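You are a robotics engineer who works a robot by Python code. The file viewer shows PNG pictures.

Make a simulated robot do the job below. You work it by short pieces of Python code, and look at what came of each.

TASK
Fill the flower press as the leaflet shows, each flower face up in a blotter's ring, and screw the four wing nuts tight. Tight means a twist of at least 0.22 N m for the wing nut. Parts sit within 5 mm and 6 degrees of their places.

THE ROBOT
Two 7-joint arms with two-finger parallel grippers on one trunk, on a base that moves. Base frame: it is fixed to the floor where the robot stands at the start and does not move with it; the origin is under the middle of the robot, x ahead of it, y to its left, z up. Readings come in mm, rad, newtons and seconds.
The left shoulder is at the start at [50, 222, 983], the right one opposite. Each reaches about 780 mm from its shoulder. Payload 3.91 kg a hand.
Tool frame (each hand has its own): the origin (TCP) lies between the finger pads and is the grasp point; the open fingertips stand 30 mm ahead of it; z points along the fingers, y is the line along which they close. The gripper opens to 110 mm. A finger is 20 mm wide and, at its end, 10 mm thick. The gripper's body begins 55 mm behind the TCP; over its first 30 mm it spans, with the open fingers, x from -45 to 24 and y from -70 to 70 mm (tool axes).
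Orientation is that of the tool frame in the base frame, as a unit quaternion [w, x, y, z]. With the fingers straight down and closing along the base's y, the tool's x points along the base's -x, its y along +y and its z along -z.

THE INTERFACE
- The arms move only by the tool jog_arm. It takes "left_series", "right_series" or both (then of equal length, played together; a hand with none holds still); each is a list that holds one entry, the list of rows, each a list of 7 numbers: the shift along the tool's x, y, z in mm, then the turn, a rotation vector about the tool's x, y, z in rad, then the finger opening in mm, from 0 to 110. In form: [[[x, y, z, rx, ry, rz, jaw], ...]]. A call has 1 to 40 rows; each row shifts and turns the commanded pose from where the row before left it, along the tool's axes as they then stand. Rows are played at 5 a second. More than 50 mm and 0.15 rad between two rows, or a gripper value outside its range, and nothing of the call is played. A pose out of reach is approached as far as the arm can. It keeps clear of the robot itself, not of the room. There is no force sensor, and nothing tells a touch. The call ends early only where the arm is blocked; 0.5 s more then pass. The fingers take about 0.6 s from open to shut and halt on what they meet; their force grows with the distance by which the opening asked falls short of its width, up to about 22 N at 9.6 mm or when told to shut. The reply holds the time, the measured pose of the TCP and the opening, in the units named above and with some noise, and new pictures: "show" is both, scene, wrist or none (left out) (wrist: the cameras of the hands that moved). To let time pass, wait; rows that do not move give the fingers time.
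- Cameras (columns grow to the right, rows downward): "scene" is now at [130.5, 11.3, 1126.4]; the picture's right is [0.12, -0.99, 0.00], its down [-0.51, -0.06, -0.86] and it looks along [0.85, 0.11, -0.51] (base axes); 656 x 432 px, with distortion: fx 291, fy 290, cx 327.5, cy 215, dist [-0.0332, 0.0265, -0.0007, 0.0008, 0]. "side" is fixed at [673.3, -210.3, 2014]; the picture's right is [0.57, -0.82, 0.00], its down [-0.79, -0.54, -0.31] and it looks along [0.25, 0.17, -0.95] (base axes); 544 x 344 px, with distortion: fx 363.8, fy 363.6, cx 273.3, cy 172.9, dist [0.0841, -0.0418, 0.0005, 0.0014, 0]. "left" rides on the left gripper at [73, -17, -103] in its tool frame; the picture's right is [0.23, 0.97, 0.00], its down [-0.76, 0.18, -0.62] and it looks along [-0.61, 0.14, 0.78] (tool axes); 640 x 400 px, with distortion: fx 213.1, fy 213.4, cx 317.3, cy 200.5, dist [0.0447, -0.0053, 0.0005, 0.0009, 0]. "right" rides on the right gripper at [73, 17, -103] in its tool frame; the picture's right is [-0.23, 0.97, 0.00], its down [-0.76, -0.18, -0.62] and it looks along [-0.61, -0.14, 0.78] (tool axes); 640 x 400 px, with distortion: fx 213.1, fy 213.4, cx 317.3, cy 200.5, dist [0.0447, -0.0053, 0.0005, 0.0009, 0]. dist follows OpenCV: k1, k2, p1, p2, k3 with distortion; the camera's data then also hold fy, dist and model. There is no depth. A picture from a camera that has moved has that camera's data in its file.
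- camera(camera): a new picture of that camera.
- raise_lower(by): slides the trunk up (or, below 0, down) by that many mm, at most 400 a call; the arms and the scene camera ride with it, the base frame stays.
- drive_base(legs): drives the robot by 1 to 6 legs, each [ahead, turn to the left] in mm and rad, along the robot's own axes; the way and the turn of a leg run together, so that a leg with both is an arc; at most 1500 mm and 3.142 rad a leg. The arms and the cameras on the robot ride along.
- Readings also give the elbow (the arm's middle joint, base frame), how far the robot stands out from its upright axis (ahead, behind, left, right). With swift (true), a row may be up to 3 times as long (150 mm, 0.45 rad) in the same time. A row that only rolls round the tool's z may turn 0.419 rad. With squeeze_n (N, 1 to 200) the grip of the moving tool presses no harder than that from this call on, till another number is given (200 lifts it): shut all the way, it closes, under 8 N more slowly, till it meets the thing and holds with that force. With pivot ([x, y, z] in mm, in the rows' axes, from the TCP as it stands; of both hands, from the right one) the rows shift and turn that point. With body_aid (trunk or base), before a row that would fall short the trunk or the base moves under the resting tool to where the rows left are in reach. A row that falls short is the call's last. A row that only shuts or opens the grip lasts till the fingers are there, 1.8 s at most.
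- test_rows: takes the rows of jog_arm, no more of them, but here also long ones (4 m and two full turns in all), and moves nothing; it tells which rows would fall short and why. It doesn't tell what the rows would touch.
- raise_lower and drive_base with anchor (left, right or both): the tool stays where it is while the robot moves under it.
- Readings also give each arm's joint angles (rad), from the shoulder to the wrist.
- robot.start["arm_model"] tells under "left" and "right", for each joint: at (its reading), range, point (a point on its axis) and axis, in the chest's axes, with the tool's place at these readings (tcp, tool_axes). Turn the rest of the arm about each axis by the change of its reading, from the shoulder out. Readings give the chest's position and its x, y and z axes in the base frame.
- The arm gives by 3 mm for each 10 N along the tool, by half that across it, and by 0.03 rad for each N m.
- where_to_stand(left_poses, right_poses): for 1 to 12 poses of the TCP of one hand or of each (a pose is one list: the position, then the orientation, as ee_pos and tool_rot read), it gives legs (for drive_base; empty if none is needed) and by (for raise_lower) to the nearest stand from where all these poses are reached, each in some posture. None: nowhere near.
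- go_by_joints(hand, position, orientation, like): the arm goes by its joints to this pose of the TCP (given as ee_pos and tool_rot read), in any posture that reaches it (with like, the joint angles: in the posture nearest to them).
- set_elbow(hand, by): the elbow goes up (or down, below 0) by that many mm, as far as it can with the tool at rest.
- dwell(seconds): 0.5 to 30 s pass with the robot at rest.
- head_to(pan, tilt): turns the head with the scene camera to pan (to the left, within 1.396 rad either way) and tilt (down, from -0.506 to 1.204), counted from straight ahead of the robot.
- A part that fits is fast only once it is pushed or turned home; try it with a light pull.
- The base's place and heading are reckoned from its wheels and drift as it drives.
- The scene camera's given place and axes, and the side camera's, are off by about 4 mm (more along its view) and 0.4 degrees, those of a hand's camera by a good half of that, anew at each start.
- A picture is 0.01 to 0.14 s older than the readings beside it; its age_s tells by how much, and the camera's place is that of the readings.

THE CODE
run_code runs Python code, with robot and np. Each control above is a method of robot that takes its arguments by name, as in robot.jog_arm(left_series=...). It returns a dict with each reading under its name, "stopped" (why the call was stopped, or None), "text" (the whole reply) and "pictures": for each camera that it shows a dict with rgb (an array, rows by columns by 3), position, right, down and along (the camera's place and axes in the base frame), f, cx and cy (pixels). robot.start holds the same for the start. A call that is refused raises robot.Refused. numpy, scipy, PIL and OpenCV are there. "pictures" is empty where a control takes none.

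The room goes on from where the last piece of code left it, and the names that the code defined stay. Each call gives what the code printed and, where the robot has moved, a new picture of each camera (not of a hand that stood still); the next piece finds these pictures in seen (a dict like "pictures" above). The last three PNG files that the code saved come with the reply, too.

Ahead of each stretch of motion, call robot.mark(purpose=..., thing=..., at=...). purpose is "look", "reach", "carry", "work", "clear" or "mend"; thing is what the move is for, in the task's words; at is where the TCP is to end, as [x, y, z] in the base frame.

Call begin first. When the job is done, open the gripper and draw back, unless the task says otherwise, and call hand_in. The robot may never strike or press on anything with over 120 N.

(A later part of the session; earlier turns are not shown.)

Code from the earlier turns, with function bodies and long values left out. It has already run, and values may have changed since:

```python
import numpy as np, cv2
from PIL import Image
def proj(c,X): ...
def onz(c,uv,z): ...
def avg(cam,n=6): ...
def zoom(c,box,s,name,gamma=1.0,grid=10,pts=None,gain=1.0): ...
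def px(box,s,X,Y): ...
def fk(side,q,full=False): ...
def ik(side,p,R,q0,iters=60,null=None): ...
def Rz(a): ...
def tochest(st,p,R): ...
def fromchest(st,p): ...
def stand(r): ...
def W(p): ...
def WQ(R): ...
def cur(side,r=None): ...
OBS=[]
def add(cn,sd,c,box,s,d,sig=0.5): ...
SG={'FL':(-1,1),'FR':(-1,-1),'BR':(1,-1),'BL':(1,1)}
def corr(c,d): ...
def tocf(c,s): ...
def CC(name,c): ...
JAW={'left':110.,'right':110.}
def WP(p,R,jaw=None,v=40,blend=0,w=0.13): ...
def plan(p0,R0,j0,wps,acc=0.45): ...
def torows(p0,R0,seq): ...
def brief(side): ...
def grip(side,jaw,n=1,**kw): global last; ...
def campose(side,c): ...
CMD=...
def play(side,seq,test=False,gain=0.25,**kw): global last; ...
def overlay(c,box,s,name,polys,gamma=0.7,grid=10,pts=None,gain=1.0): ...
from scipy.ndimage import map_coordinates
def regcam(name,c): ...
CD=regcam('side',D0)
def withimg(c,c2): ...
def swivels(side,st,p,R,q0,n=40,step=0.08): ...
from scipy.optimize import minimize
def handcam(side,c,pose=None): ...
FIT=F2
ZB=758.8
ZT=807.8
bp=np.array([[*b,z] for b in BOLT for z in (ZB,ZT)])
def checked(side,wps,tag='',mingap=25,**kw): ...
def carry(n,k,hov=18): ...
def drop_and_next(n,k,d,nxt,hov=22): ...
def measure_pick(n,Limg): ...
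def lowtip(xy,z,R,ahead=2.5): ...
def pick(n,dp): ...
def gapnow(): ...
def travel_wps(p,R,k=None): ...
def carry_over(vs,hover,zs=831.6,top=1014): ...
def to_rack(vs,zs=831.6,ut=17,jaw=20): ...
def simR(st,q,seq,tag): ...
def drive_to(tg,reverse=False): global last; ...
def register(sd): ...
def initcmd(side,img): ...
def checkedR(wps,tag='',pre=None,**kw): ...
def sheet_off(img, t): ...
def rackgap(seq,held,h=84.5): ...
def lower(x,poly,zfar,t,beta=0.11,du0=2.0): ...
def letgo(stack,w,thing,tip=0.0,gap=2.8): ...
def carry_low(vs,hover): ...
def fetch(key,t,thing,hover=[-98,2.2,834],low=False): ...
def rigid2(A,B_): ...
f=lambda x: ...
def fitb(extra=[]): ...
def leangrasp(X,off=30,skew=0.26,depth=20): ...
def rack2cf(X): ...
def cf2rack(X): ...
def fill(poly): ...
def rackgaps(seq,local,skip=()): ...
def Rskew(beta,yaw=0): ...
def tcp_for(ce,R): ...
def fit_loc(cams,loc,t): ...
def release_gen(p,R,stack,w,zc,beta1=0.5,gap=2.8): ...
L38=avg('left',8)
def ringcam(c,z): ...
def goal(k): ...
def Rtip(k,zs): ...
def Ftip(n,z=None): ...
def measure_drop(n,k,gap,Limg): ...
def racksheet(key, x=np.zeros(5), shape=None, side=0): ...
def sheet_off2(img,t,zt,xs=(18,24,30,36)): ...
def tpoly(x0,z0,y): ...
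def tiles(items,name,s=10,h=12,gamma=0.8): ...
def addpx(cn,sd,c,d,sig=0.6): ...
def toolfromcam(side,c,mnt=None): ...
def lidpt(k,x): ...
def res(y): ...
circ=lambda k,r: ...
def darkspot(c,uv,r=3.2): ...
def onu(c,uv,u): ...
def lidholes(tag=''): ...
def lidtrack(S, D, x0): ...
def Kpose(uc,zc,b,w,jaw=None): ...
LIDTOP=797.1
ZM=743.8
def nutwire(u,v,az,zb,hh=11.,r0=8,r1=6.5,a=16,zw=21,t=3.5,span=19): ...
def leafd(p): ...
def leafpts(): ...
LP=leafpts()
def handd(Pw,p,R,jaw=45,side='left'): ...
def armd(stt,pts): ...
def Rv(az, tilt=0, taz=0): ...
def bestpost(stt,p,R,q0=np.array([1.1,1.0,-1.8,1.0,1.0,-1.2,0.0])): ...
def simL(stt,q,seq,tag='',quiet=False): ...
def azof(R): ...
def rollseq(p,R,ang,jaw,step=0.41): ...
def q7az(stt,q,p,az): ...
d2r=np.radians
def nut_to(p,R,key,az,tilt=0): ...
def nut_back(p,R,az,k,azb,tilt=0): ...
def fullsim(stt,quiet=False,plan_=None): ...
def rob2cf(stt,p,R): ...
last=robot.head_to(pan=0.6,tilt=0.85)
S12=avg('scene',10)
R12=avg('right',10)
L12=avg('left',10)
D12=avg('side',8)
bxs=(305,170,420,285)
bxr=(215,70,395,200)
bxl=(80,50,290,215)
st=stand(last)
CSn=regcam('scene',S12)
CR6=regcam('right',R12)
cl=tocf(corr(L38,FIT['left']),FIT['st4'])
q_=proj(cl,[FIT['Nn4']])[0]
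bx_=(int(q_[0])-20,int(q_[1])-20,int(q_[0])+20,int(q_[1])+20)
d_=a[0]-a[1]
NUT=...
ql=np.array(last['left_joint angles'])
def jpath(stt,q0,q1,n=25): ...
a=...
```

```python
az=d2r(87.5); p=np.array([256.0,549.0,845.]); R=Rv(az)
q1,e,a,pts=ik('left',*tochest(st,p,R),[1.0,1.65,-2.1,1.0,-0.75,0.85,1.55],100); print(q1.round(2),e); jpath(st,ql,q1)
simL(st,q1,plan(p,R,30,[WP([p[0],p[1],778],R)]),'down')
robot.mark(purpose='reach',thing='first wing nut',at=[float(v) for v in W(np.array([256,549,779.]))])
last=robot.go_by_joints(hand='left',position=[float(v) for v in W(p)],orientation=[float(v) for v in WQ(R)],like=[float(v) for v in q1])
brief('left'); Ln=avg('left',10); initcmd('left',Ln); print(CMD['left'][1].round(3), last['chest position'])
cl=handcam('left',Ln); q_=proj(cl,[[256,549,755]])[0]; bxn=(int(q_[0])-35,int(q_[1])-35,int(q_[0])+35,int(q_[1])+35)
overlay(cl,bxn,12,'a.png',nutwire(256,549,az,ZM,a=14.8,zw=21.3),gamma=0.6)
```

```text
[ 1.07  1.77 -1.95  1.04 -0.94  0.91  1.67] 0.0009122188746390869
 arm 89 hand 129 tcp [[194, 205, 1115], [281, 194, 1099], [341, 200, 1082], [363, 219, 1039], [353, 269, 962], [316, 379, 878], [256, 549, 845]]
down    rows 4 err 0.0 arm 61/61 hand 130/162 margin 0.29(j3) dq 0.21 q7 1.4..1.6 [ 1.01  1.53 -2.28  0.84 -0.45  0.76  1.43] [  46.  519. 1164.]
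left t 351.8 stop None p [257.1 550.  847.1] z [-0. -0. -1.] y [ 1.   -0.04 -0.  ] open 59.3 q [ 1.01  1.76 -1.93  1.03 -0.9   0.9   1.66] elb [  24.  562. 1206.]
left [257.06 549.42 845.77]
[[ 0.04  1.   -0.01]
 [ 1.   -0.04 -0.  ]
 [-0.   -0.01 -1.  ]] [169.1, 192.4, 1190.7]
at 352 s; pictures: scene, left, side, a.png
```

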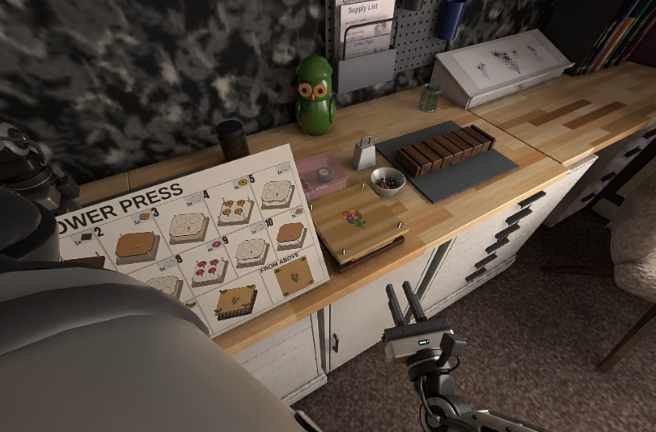

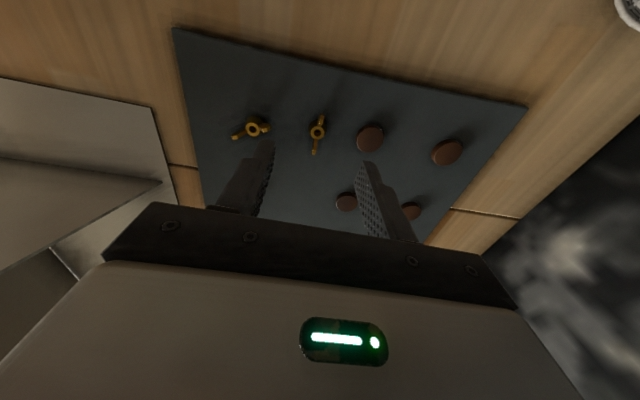

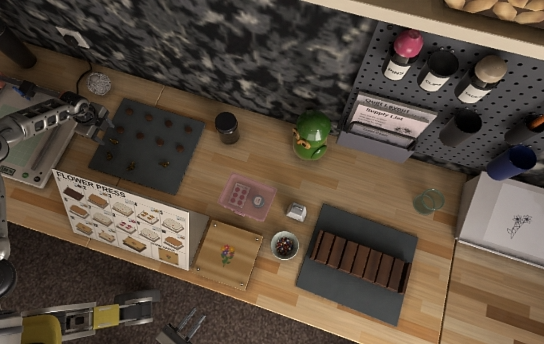

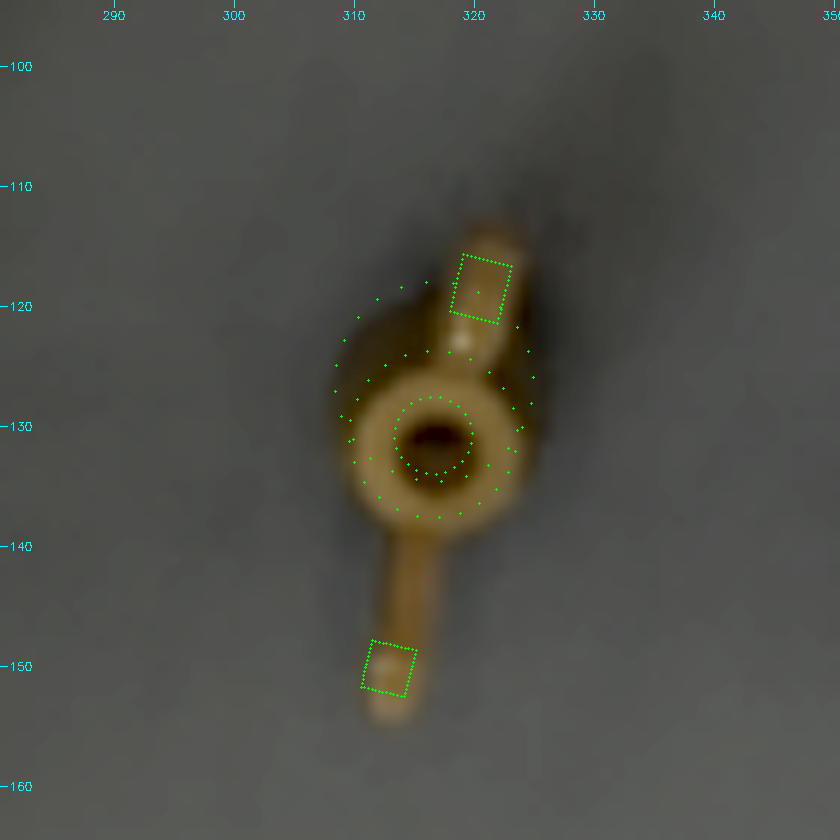

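```python
def hubfit(c,X,r=4.6,rng=4):
    # image position of the hub's top centre: bright ring of radius r about a dark hole, searched in the plane through X
    g=cv2.GaussianBlur(c['rgb'].astype(np.float32).sum(2),(0,0),0.5); tt=np.linspace(0,2*np.pi,32,endpoint=False); U_=np.c_[np.cos(tt),np.sin(tt),0*tt]
    def sc(d):
        Y=X+[d[0],d[1],0]; f=lambda rr:(lambda uv:map_coordinates(g,[uv[:,1],uv[:,0]],order=1))(proj(c,Y+U_*rr))
        return -(np.mean(np.minimum(f(r-0.7),f(r+0.7)))-f(2.2).mean()-0.3*f(7.3).mean())
    gs=np.arange(-rng,rng+.01,0.5); b=min(((sc((a,b_)),a,b_) for a in gs for b_ in gs)); s=minimize(sc,b[1:],method='Nelder-Mead',options=dict(xatol=0.02,initial_simplex=np.array(b[1:])+np.array([[0,0],[.4,0],[0,.4]])))
    return X+[s.x[0],s.x[1],0]
H=hubfit(cl,np.array([256,549,755.])); print(H,onz(cl,np.array([px(bxn,12,436,452)]),755))
R=Rv(az); pg=np.array([H[0],H[1],780.5])
def checkedL(wps=None,tag='',seq=None,amin=15,hmin=4,**kw):
    global st
    st=stand(last); seq=seq if seq is not None else plan(*CMD['left'],JAW['left'],wps)
    r=simL(st,last['left_joint angles'],seq,tag); assert r['err']<1 and r['arm']>=amin and r['hand']>=hmin,r
    tr=robot.test_rows(left_series=[torows(*CMD['left'],seq)[:40]])['text']; assert 'every row' in tr,tr
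    return play('left',seq,**kw)
checkedL([WP(pg+[0,0,25],R,30,v=20,blend=10),WP(pg,R,30,v=12)],'down',gain=0.15)
Ln2=avg('left',10); cl=handcam('left',Ln2); H2=hubfit(cl,np.array([H[0],H[1],755.])); p,R=CMD['left']; print('hub in tool',(R.T@(H2-p)).round(2))
q_=proj(cl,[H2])[0]; bxn=(int(q_[0])-45,int(q_[1])-40,int(q_[0])+45,int(q_[1])+45)
overlay(cl,bxn,10,'a.png',nutwire(H2[0],H2[1],az,ZM,a=14.8,zw=21.3)+[p+np.array([[a_*10,b_*15,30] for a_,b_ in ((-1,-1),(-1,1),(1,1),(1,-1))])@R.T],gamma=0.6)
```

```text
[256.52 547.71 755.  ] [256.47 547.86 755.  ]
down    rows 5 err 0.0 arm 63/63 hand 131/161 margin 0.37(j3) dq 0.10 q7 1.4..1.6 [ 0.95  1.54 -2.19  0.85 -0.48  0.76  1.44] [  46.  521. 1166.]
left t 353.3 stop None p [256.3 547.7 780.2] z [ 0.01 -0.   -1.  ] y [ 1.   -0.04  0.01] open 38.4 q [ 0.92  1.54 -2.18  0.85 -0.46  0.75  1.43] elb [  49.  519. 1168.]
   rows 5 err [-0.2 -0.1 -0.3] [-4.  -8.   0.8] mrad chest z 1190.7
hub in tool [-1.04 -0.4  25.46]
at 353 s; pictures: scene, right, left, side, a.png
```

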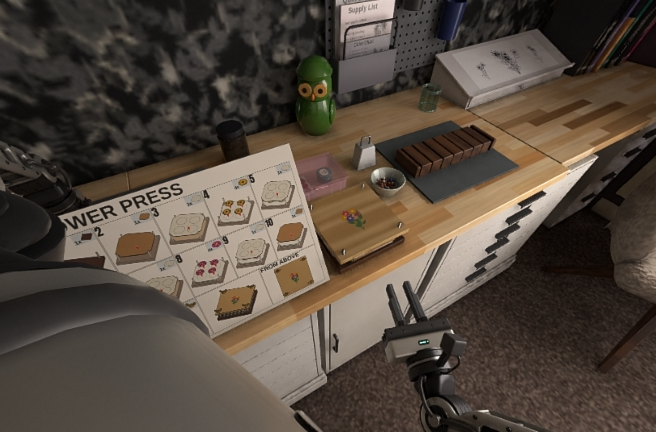

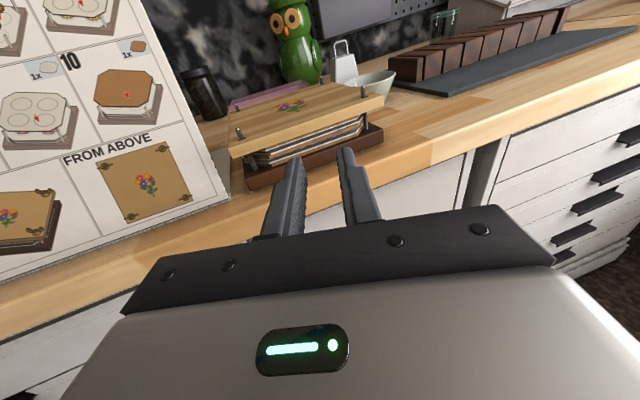

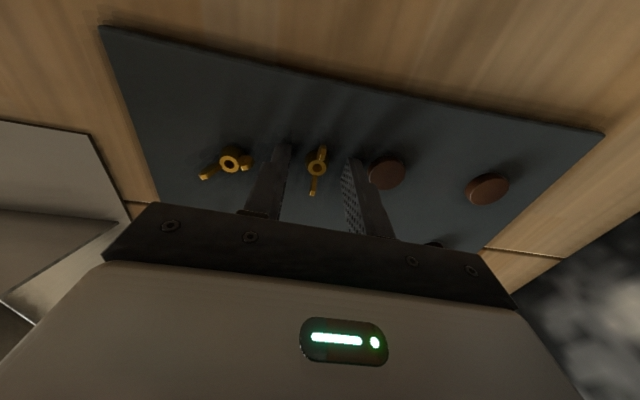

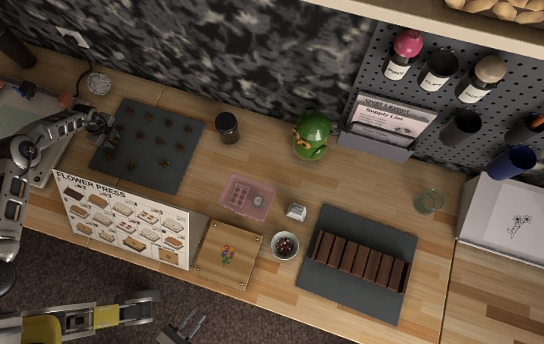

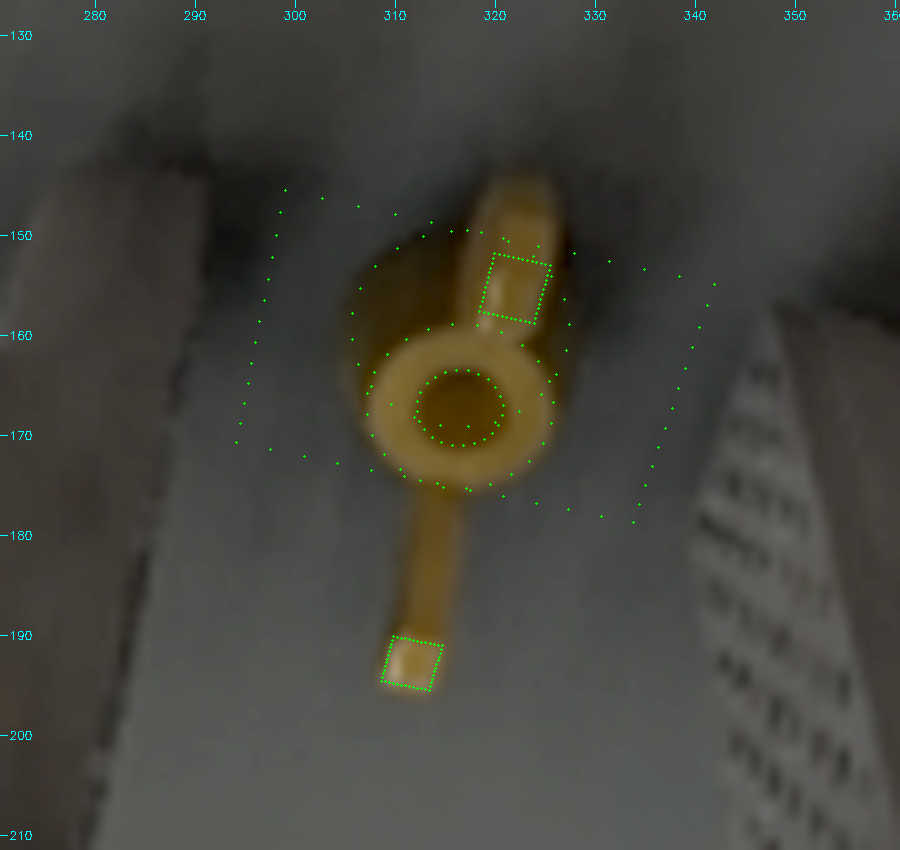

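```python
grip('left',0,squeeze_n=12)
p,R=CMD['left']; az=azof(R); azb=d2r(52)
f_=lambda t:Rv(az+(azb-az)*t)
pb=np.array([-74,-74,864.5])
robot.mark(purpose='carry',thing='first wing nut to the front right bolt',at=[float(v) for v in W(pb-[0,0,22])])
wps=[WP(p+[0,0,55],R,v=25,blend=20),WP([250,330,880],f_(0.15),blend=60),WP([215,10,890],f_(0.55),blend=70),WP(pb+[0,0,30],f_(1),blend=15),WP(pb,f_(1),v=15)]
checkedL(wps,'carry',gain=0.0)
La=avg('left',10); Ra=avg('right',10); Sa=avg('scene',4)
cl=handcam('left',La); overlay(cl,(260,90,380,215),7,'a.png',[[[90*a-0.6,90*b+0.3,LIDTOP] for a,b in SG.values()]],pts=np.array([[-74,-74,ZT],[-74,-74,LIDTOP]]),gamma=0.6)
p,R=CMD['left']; overlay(withimg(CR6,Ra),(325,35,400,110),12,'b.png',nutwire(p[0],p[1],azb,p[2]-36.7,a=14.8,zw=21.3),pts=np.array([[-74,-74,ZT]]),gamma=0.6)
```

```text
left t 354.8 stop None p [256.1 548.  780.3] z [ 0.01 -0.   -1.  ] y [ 1.   -0.05  0.01] open 16.3 q [ 0.92  1.54 -2.18  0.85 -0.45  0.75  1.42] elb [  49.  519. 1168.]
carry   rows 27 err 0.0 arm 61/78 hand 49/110 margin 0.38(j4) dq 0.23 q7 1.5..2.8 [ 1.31  0.4  -1.6   1.12 -1.73  1.36  2.75] [ -18.  202. 1119.]
left t 360.5 stop None p [-77.2 -75.6 859.5] z [ 0. -0. -1.] y [ 0.79 -0.62  0.  ] open 0.0 q [ 1.28  0.4  -1.54  1.12 -1.78  1.38  2.76] elb [ -18.  203. 1110.]
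   rows 27 err [-3.2 -1.6 -5. ] [-0.6 -4.4 -0.8] mrad chest z 1187.2
at 361 s; pictures: scene, left, side, a.png, b.png
```

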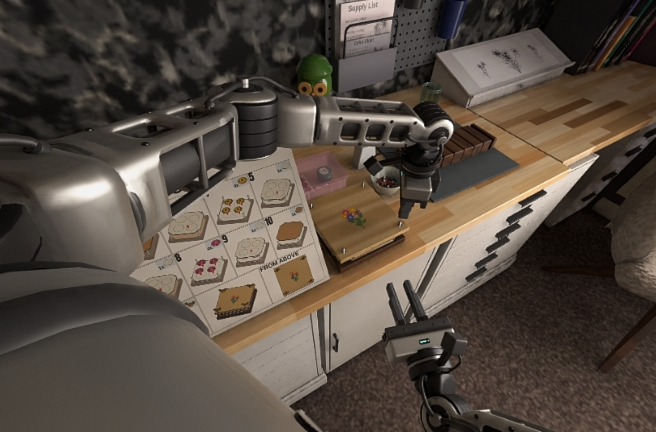

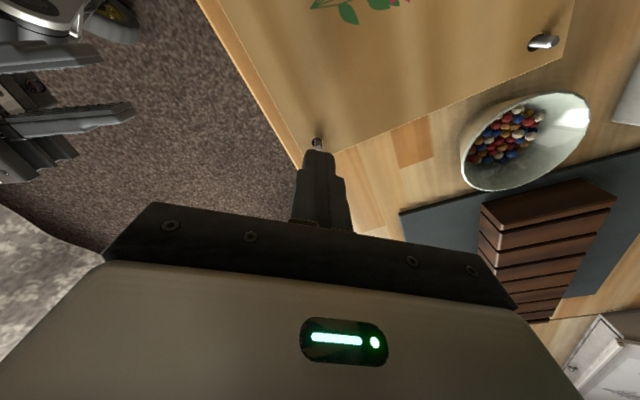

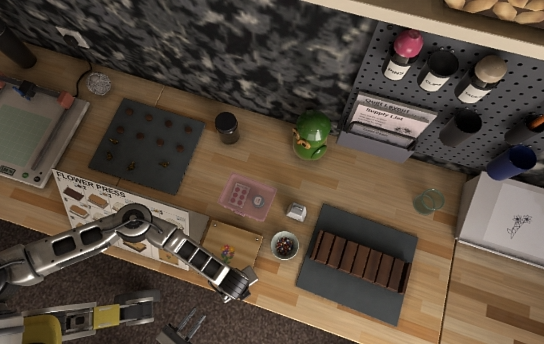

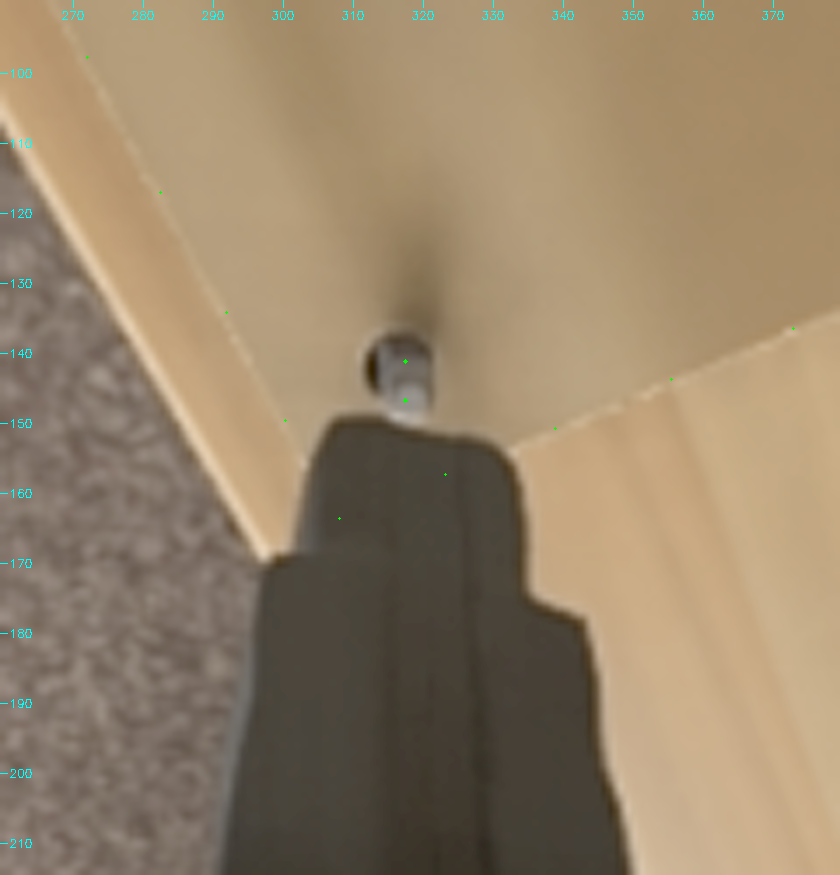

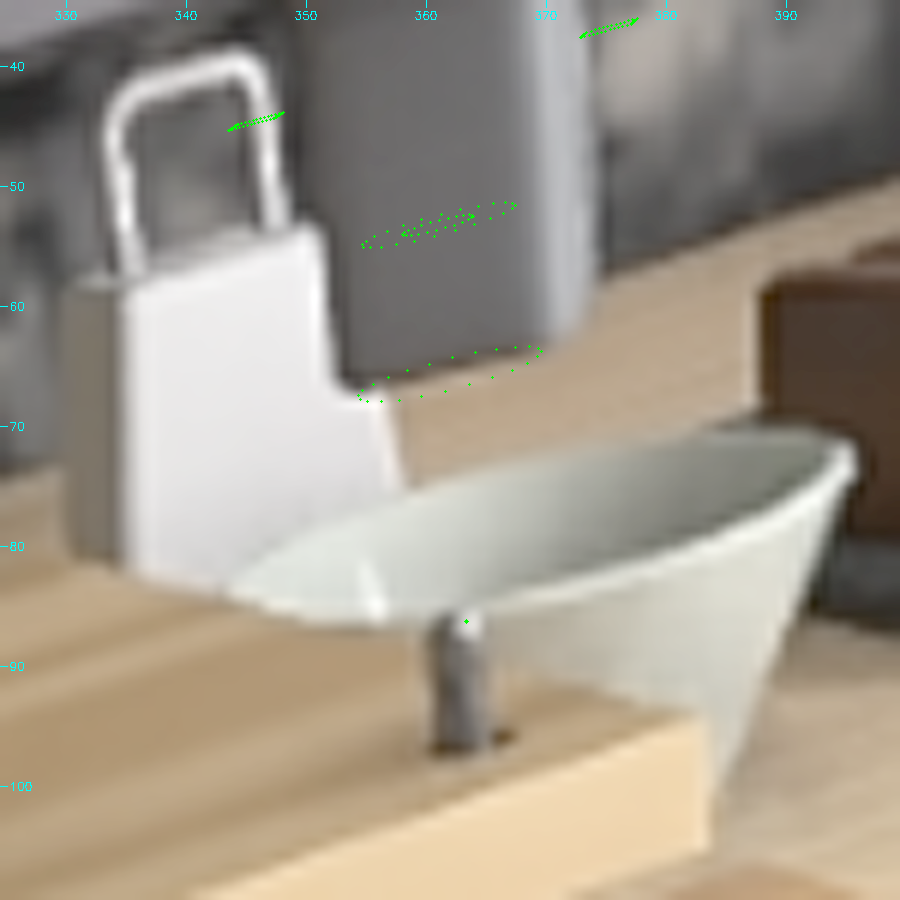

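```python
Da=avg('side',10)
a=zoom(D12,(85,95,205,195),5,'a.png',0.6); b=zoom(Da,(85,95,205,195),5,'a.png',0.6); Image.fromarray(np.concatenate([a,b],1)).save('a.png')
r=robot.camera(camera='right'); print(r['text'][:600]); Image.fromarray(r['pictures']['right']['rgb']).save('b.png')
zoom(Sa,(340,140,450,260),7,'c.png',0.7)
```

```text
taken
at 361 s; pictures: a.png, b.png, c.png
```

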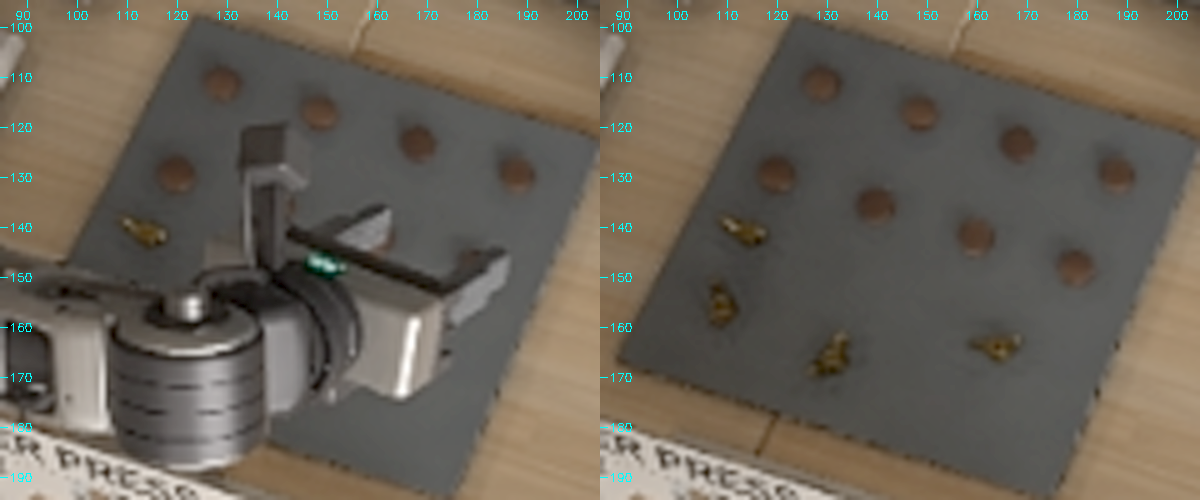

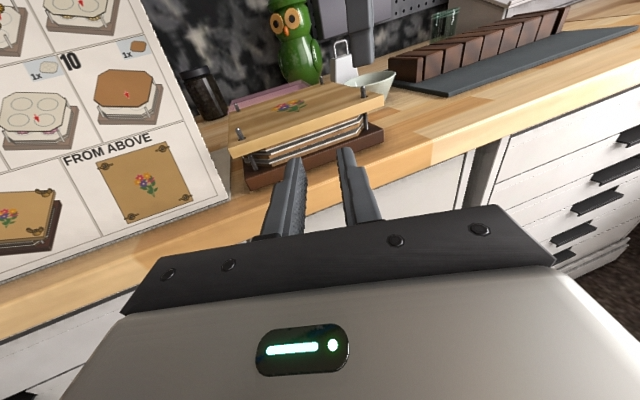

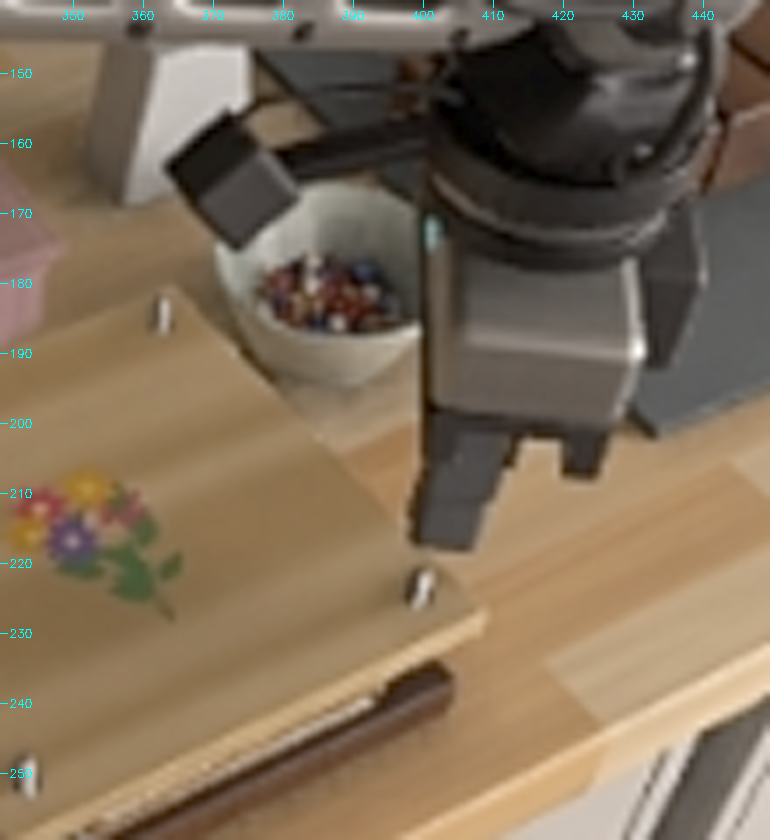

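```python
pm,Rm=campose('left',La); print('reading',pm,'CMD',CMD['left'][0])
def fingerwire(p,R,w,zt=30): return [p+np.array([[a_*10,s_*(w/2+b_),zt] for a_,b_ in ((-1,0),(-1,10),(1,10),(1,0))])@R.T for s_ in (1,-1)]
g=[o for o in OBS if o[2] is R12]
cr=withimg(CR6,Ra); overlay(cr,(325,20,400,110),10,'a.png',fingerwire(pm,Rm,0),pts=np.array([[-74,-74,ZT]]),gamma=0.8)
overlay(withimg(CSn,Sa),(380,195,425,240),16,'b.png',fingerwire(pm,Rm,0),pts=np.array([[-74,-74,ZT]]),gamma=0.6)
zoom(Ln2,(240,110,400,215),6.5,'c.png',0.5,gain=1.6)
print(last['text'][:700])
```

```text
reading [-76.68 -74.98 859.48] CMD [-74.  -74.  864.5]
time_s: 360.5
left_ee_pos: [632.2, -126.7, 859.5]
left_tool_rot: [0.001, 0.838, 0.546, 0.002]
left_opening: 0.0
left_joint angles: [1.285, 0.403, -1.543, 1.124, -1.778, 1.382, 2.756]
left_elbow: [621.5, 158.0, 1110.1]
right_ee_pos: [469.6, -56.6, 797.5]
right_tool_rot: [0.032, 0.705, -0.029, 0.707]
right_opening: 23.2
right_joint angles: [0.822, 0.278, -2.091, 1.445, -1.283, -1.042, -0.798]
right_elbow: [115.6, -191.3, 983.6]
left joints allow a turn about the tool's z of: [5.76, -0.175]
trunk travel left (down, up): [-432.0, 51.0]
robot x, y, heading: [167.0, 194.3, -0.861]
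stands out: [603.0, 293.0, 384.0, 359.0]
chest position: [169.2, 191.7, 1187.2]
chest axes: [[0.6476, -0.762, 0.0], [0
at 361 s; pictures: a.png, b.png, c.png
```

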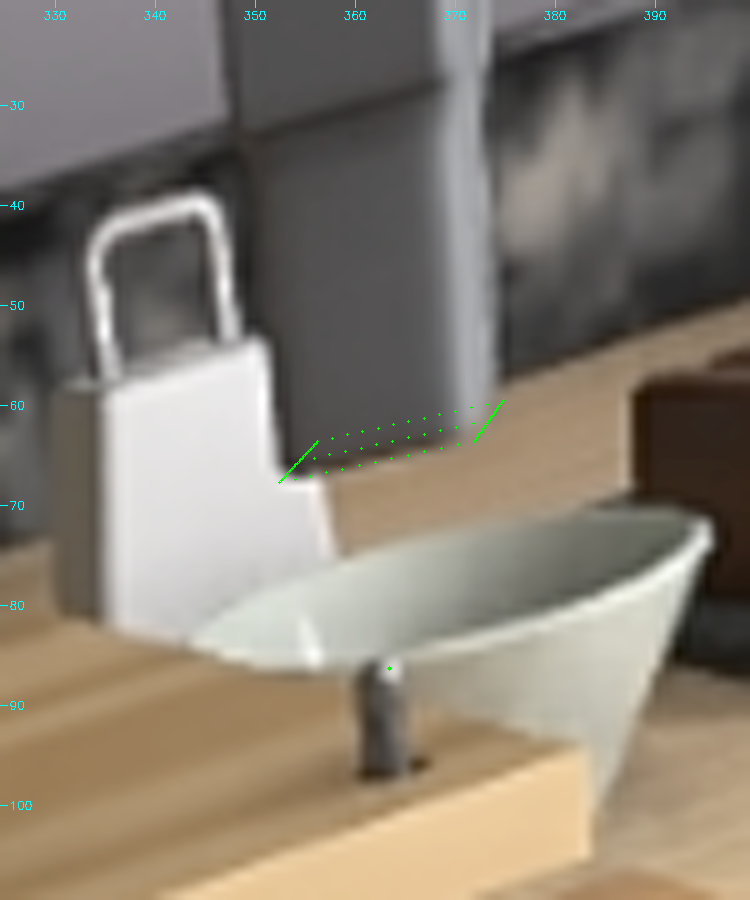

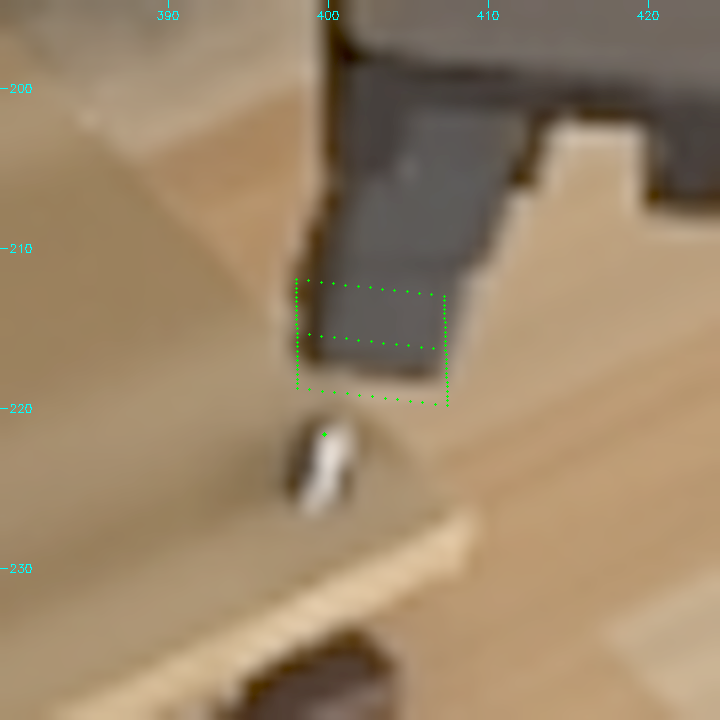

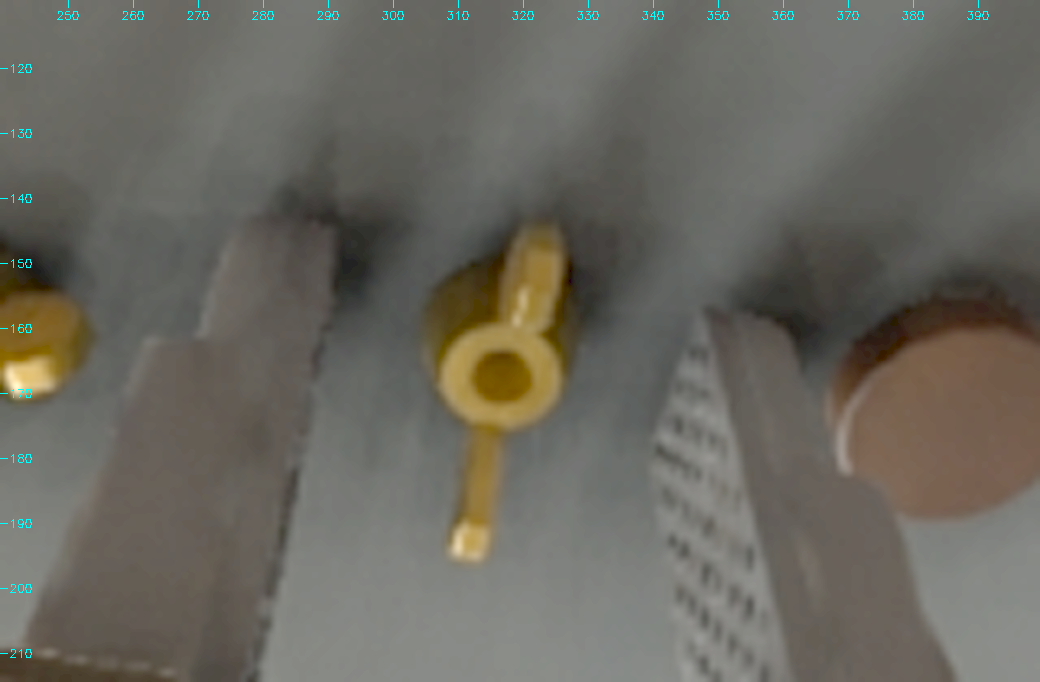

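```python
T=[(Ln2,(99,26),'Ln2 FL'),(Ln2,(605,134),'Ln2 BL'),(Ln,(172,27),'Ln FL'),(Ln,(528,107),'Ln BL'),(L12,px(bxl,5,27,772),'L12 FL'),(L12,px(bxl,5,148,35),'L12 BL'),(Da,(88,166),'side FL'),(Da,(122.5,98),'side BL')]
tiles(T,'a.png',s=13,h=10,gamma=0.55)
```

```text
at 361 s; pictures: a.png
```

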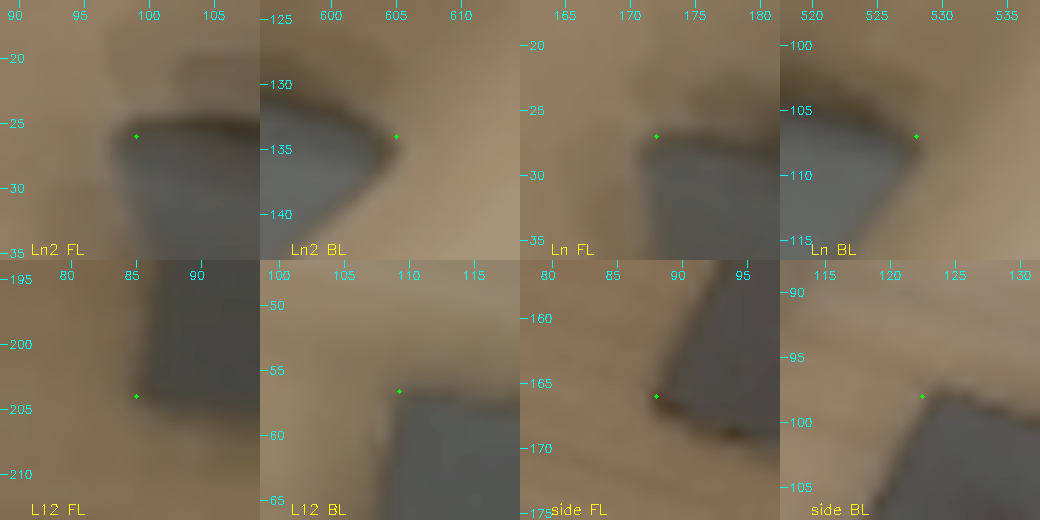

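```python
for nm,c_,a_,b_ in (('Ln2',CC('left',Ln2),(97.2,26.8),(605.3,135.8)),('Ln',CC('left',Ln),(170.6,28.3),(528.6,108.2)),('L12',CC('left',L12),(85.2,204.5),(109.3,56.6)),('side',CD,(88.0,166.6),(123.3,97.3))):
    for z in (743.8,741.8):
        X=onz(c_,np.array([a_,b_]),z); print(nm,z,X.round(1).tolist(),np.linalg.norm(X[0]-X[1]).round(1),'cam z',c_['position'][2].round(1))
```

```text
Ln2 743.8 [[137.8, 597.6, 743.8], [437.6, 597.6, 743.8]] 299.8 cam z 883.1
Ln2 741.8 [[136.3, 597.2, 741.8], [440.4, 597.2, 741.8]] 304.1 cam z 883.1
Ln 743.8 [[137.4, 597.6, 743.8], [436.9, 598.3, 743.8]] 299.5 cam z 948.7
Ln 741.8 [[136.4, 597.4, 741.8], [438.8, 598.1, 741.8]] 302.4 cam z 948.7
L12 743.8 [[137.5, 600.8, 743.8], [434.7, 600.2, 743.8]] 297.2 cam z 1240.1
L12 741.8 [[137.3, 602.3, 741.8], [435.7, 601.7, 741.8]] 298.4 cam z 1240.1
side 743.8 [[139.7, 598.4, 743.8], [438.1, 599.9, 743.8]] 298.4 cam z 2013.0
side 741.8 [[140.0, 599.6, 741.8], [438.9, 601.2, 741.8]] 298.9 cam z 2013.0
at 361 s; pictures: none, as the robot has not moved
```

```python
def to_nut(key,az,tilt=0,zh=822):
    p,R=CMD['left']; u,v=NUT[key][:2]; Rn=Rv(az,tilt,az); a0=azof(R); a0+=2*np.pi*round((AZ7()-a0)/(2*np.pi)); pg=np.array([u,v,zh-30.])-30*Rn[:,2]; f=lambda t:Rv(a0+t*(az-a0),tilt*t,az)
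    w=[WP(p+[0,0,max(25,880-p[2])],R,30,v=25,blend=20)]
    if p[1]>20: w.append(WP([p[0]+25,-25,890],f(0.15),30,blend=40))
    return w+[WP([205,10,890],f(0.45),30,blend=70),WP([max(u,228),min(v-40,320),870],f(0.92),30,blend=50),WP(pg+[0,0,22],Rn,30,blend=12),WP(pg,Rn,30,v=15)]
def AZ7():
    # camera azimuth unwrapped by the roll joint (flipped wrist)
    return last['left_joint angles'][6]-1.4
robot.mark(purpose='mend',thing='wing nut (the first grip missed)',at=[float(v) for v in W(np.array([231,339.5,776.5]))])
az=d2r(NUT['n4'][2]); checkedL(to_nut('n4',az),'n4',squeeze_n=200,gain=0.5)
Ln=avg('left',8); cl=handcam('left',Ln,campose('left',Ln)); print(campose('left',Ln)[0],CMD['left'][0])
H=hubfit(cl,np.array([*NUT['n4'][:2],755.])); print(H)
q_=proj(cl,[H])[0]; bxn=(int(q_[0])-35,int(q_[1])-35,int(q_[0])+35,int(q_[1])+35)
overlay(cl,bxn,12,'a.png',nutwire(H[0],H[1],az,ZM,a=14.8,zw=21.3),gamma=0.6)
```

```text
n4      rows 20 err 0.0 arm 57/71 hand 41/111 margin 0.53(j4) dq 0.19 q7 2.4..2.8 [ 0.96  1.51 -1.55  1.28 -1.42  0.99  2.77] [  52.  505. 1166.]
left t 365.0 stop None p [229.1 338.4 821.2] z [ 0. -0. -1.] y [0.93 0.36 0.  ] open 30.0 q [ 0.88  1.51 -1.5   1.27 -1.41  0.97  2.77] elb [  55.  500. 1170.]
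   rows 20 err [-1.8 -1.1 -0.8] [-1.3 -1.5 -2.9] mrad chest z 1194.6
[229.19 338.59 820.15] [230.   338.97 821.6 ]
[229.89 337.45 755.  ]
at 365 s; pictures: scene, left, side, a.png
```

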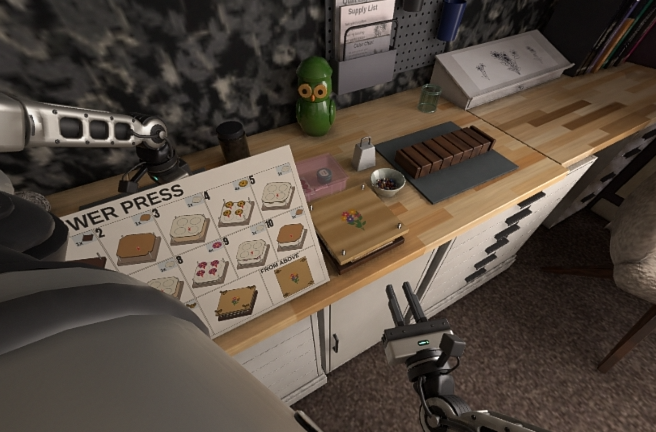

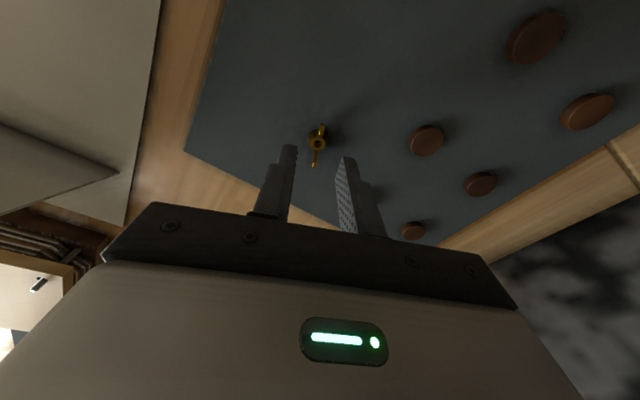

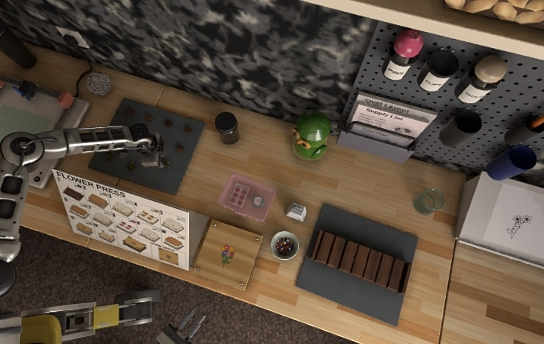

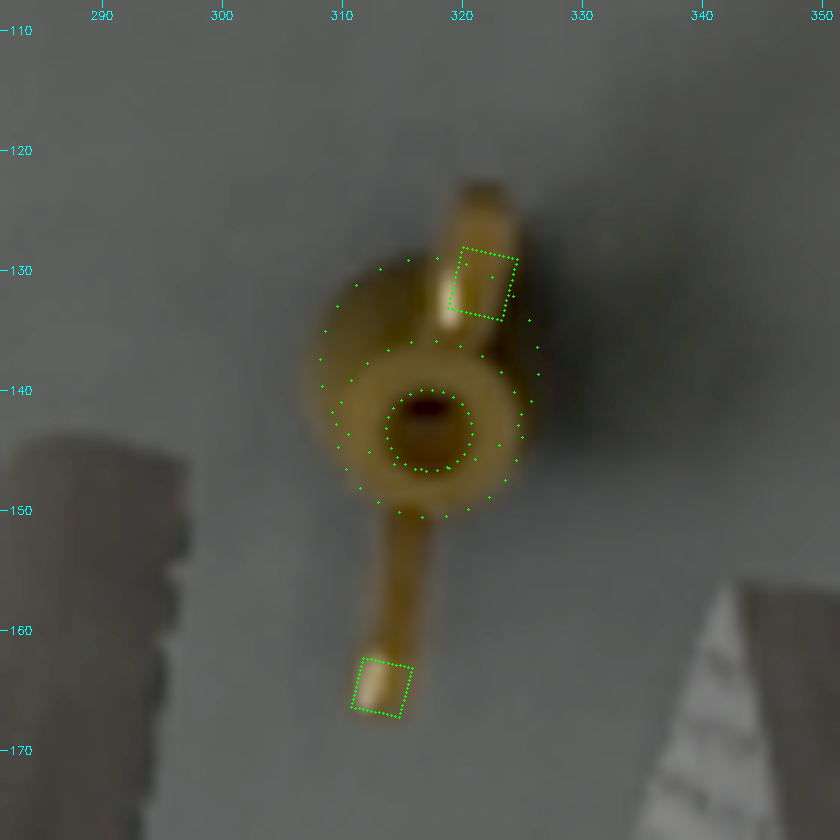

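```python
def meas(side,img):
    a,b=cur(side),campose(side,img); return 0.25*a[0]+0.75*b[0],b[1]
pm,Rm=meas('left',Ln); p,R=CMD['left']; dlt=np.array([H[0],H[1],776.4])-pm; print(dlt)
checkedL([WP(p+dlt,Rv(az),30,v=14)],'down',gain=0.0)
Ln2=avg('left',6); pm,Rm=meas('left',Ln2); cl=handcam('left',Ln2,(pm,Rm)); H2=hubfit(cl,np.array([H[0],H[1],755.])); print('z',pm[2],'hub in tool',(Rm.T@(H2-pm)).round(2))
grip('left',0,n=2)
Ln3=avg('left',8); a=zoom(Ln2,(275,125,365,215),6,'a.png',0.55,gain=1.4); b=zoom(Ln3,(275,125,365,215),6,'a.png',0.55,gain=1.4); Image.fromarray(np.concatenate([a,b],1)).save('a.png')
```

```text
[  0.72  -1.11 -44.01]
down    rows 4 err 0.0 arm 51/51 hand 116/135 margin 1.04(j3) dq 0.04 q7 2.7..2.8 [ 0.82  1.4  -1.53  1.15 -1.37  0.89  2.73] [  57.  484. 1147.]
left t 366.2 stop None p [230.4 337.7 777.9] z [ 0.  0. -1.] y [0.93 0.36 0.  ] open 30.0 q [ 0.81  1.4  -1.52  1.14 -1.36  0.88  2.72] elb [  55.  482. 1144.]
   rows 4 err [-0.4 -0.2  0.3] [ 1.5 -1.3 -2.9] mrad chest z 1193.8
z 776.8486089546132 hub in tool [-0.37 -0.54 21.85]
left t 367.0 stop None p [230.7 337.3 777.9] z [ 0.  0. -1.] y [0.93 0.36 0.  ] open 16.9 q [ 0.81  1.4  -1.52  1.14 -1.36  0.88  2.72] elb [  55.  482. 1144.]
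at 367 s; pictures: scene, right, left, side, a.png
```

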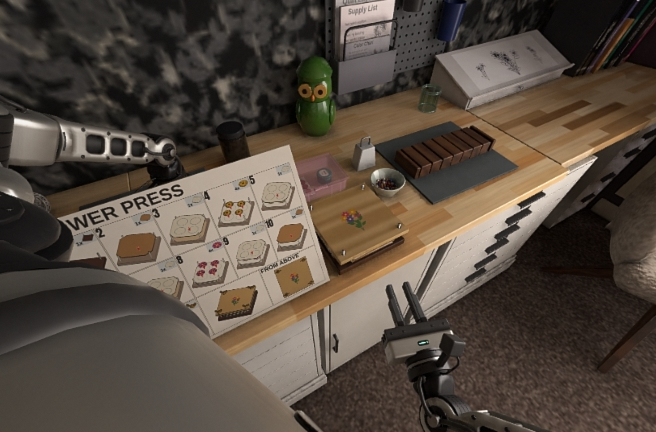

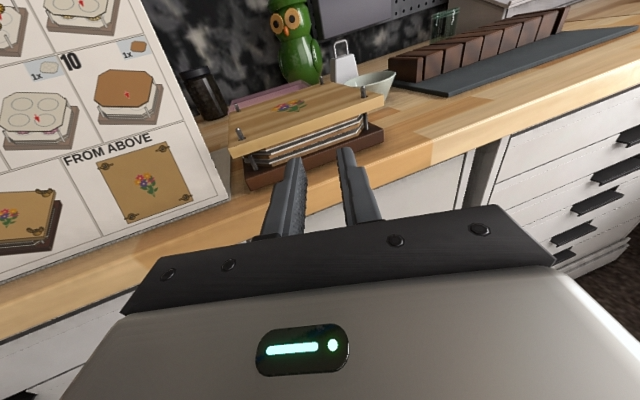

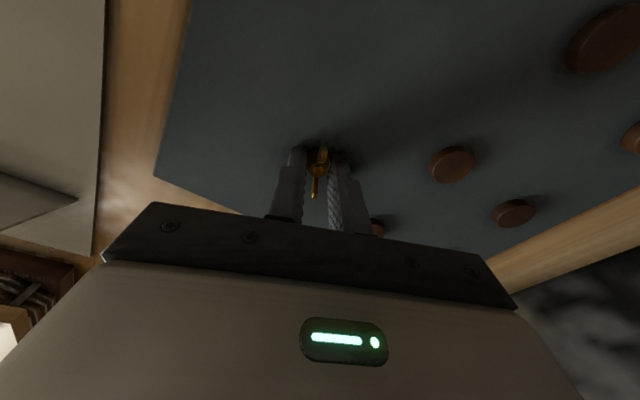

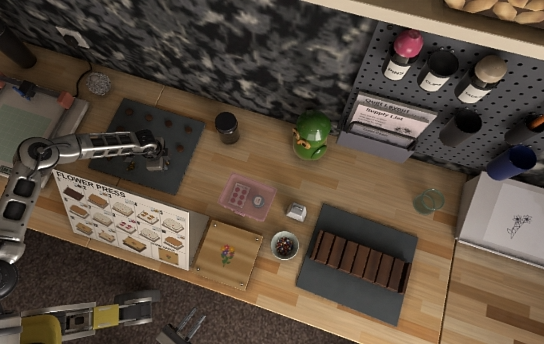

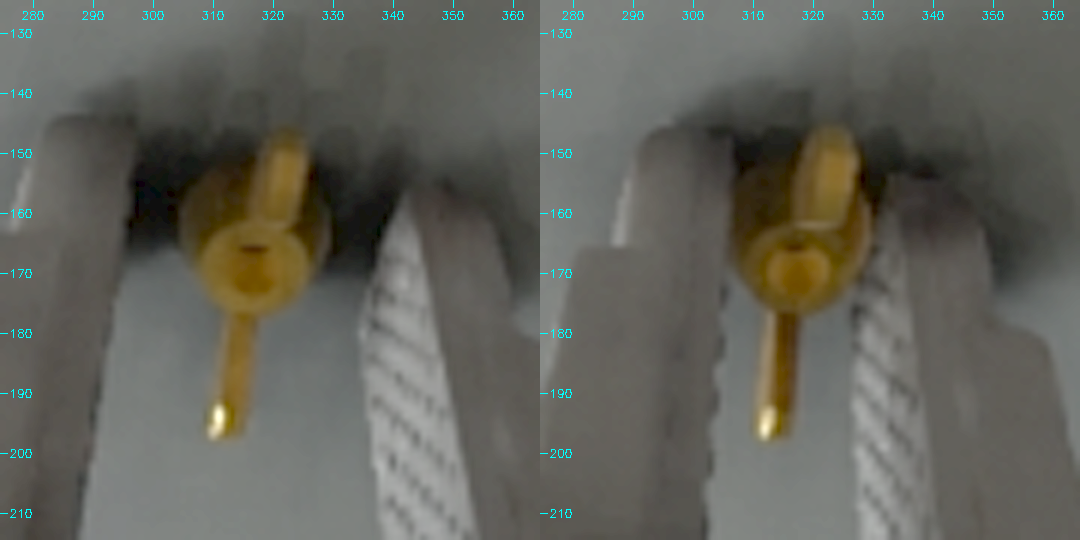

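```python
p,R=CMD['left']
robot.mark(purpose='carry',thing='first wing nut to the front right bolt',at=[float(v) for v in W(np.array([-74,-74,840.]))])
checkedL(seq=[(p+[0,0,z],R,0.) for z in (2,6,10)],tag='lift',gain=0.0)
Ln4=avg('left',8); b=zoom(Ln4,(275,125,365,215),6,'a.png',0.55,gain=1.4); a=zoom(Ln3,(275,125,365,215),6,'a.png',0.55,gain=1.4); Image.fromarray(np.concatenate([a,b],1)).save('a.png')
```

```text
lift    rows 3 err 0.0 arm 51/56 hand 130/130 margin 1.05(j3) dq 0.01 q7 2.7..2.7 [ 0.83  1.42 -1.51  1.17 -1.38  0.91  2.74] [  56.  488. 1151.]
left t 368.5 stop None p [229.5 337.6 786. ] z [ 0.  0. -1.] y [0.93 0.36 0.  ] open 16.9 q [ 0.82  1.43 -1.52  1.18 -1.38  0.9   2.73] elb [  57.  487. 1150.]
   rows 3 err [-1.2 -0.3 -1.6] [ 1.5 -1.3 -2.9] mrad chest z 1193.7
at 369 s; pictures: scene, right, left, side, a.png
```

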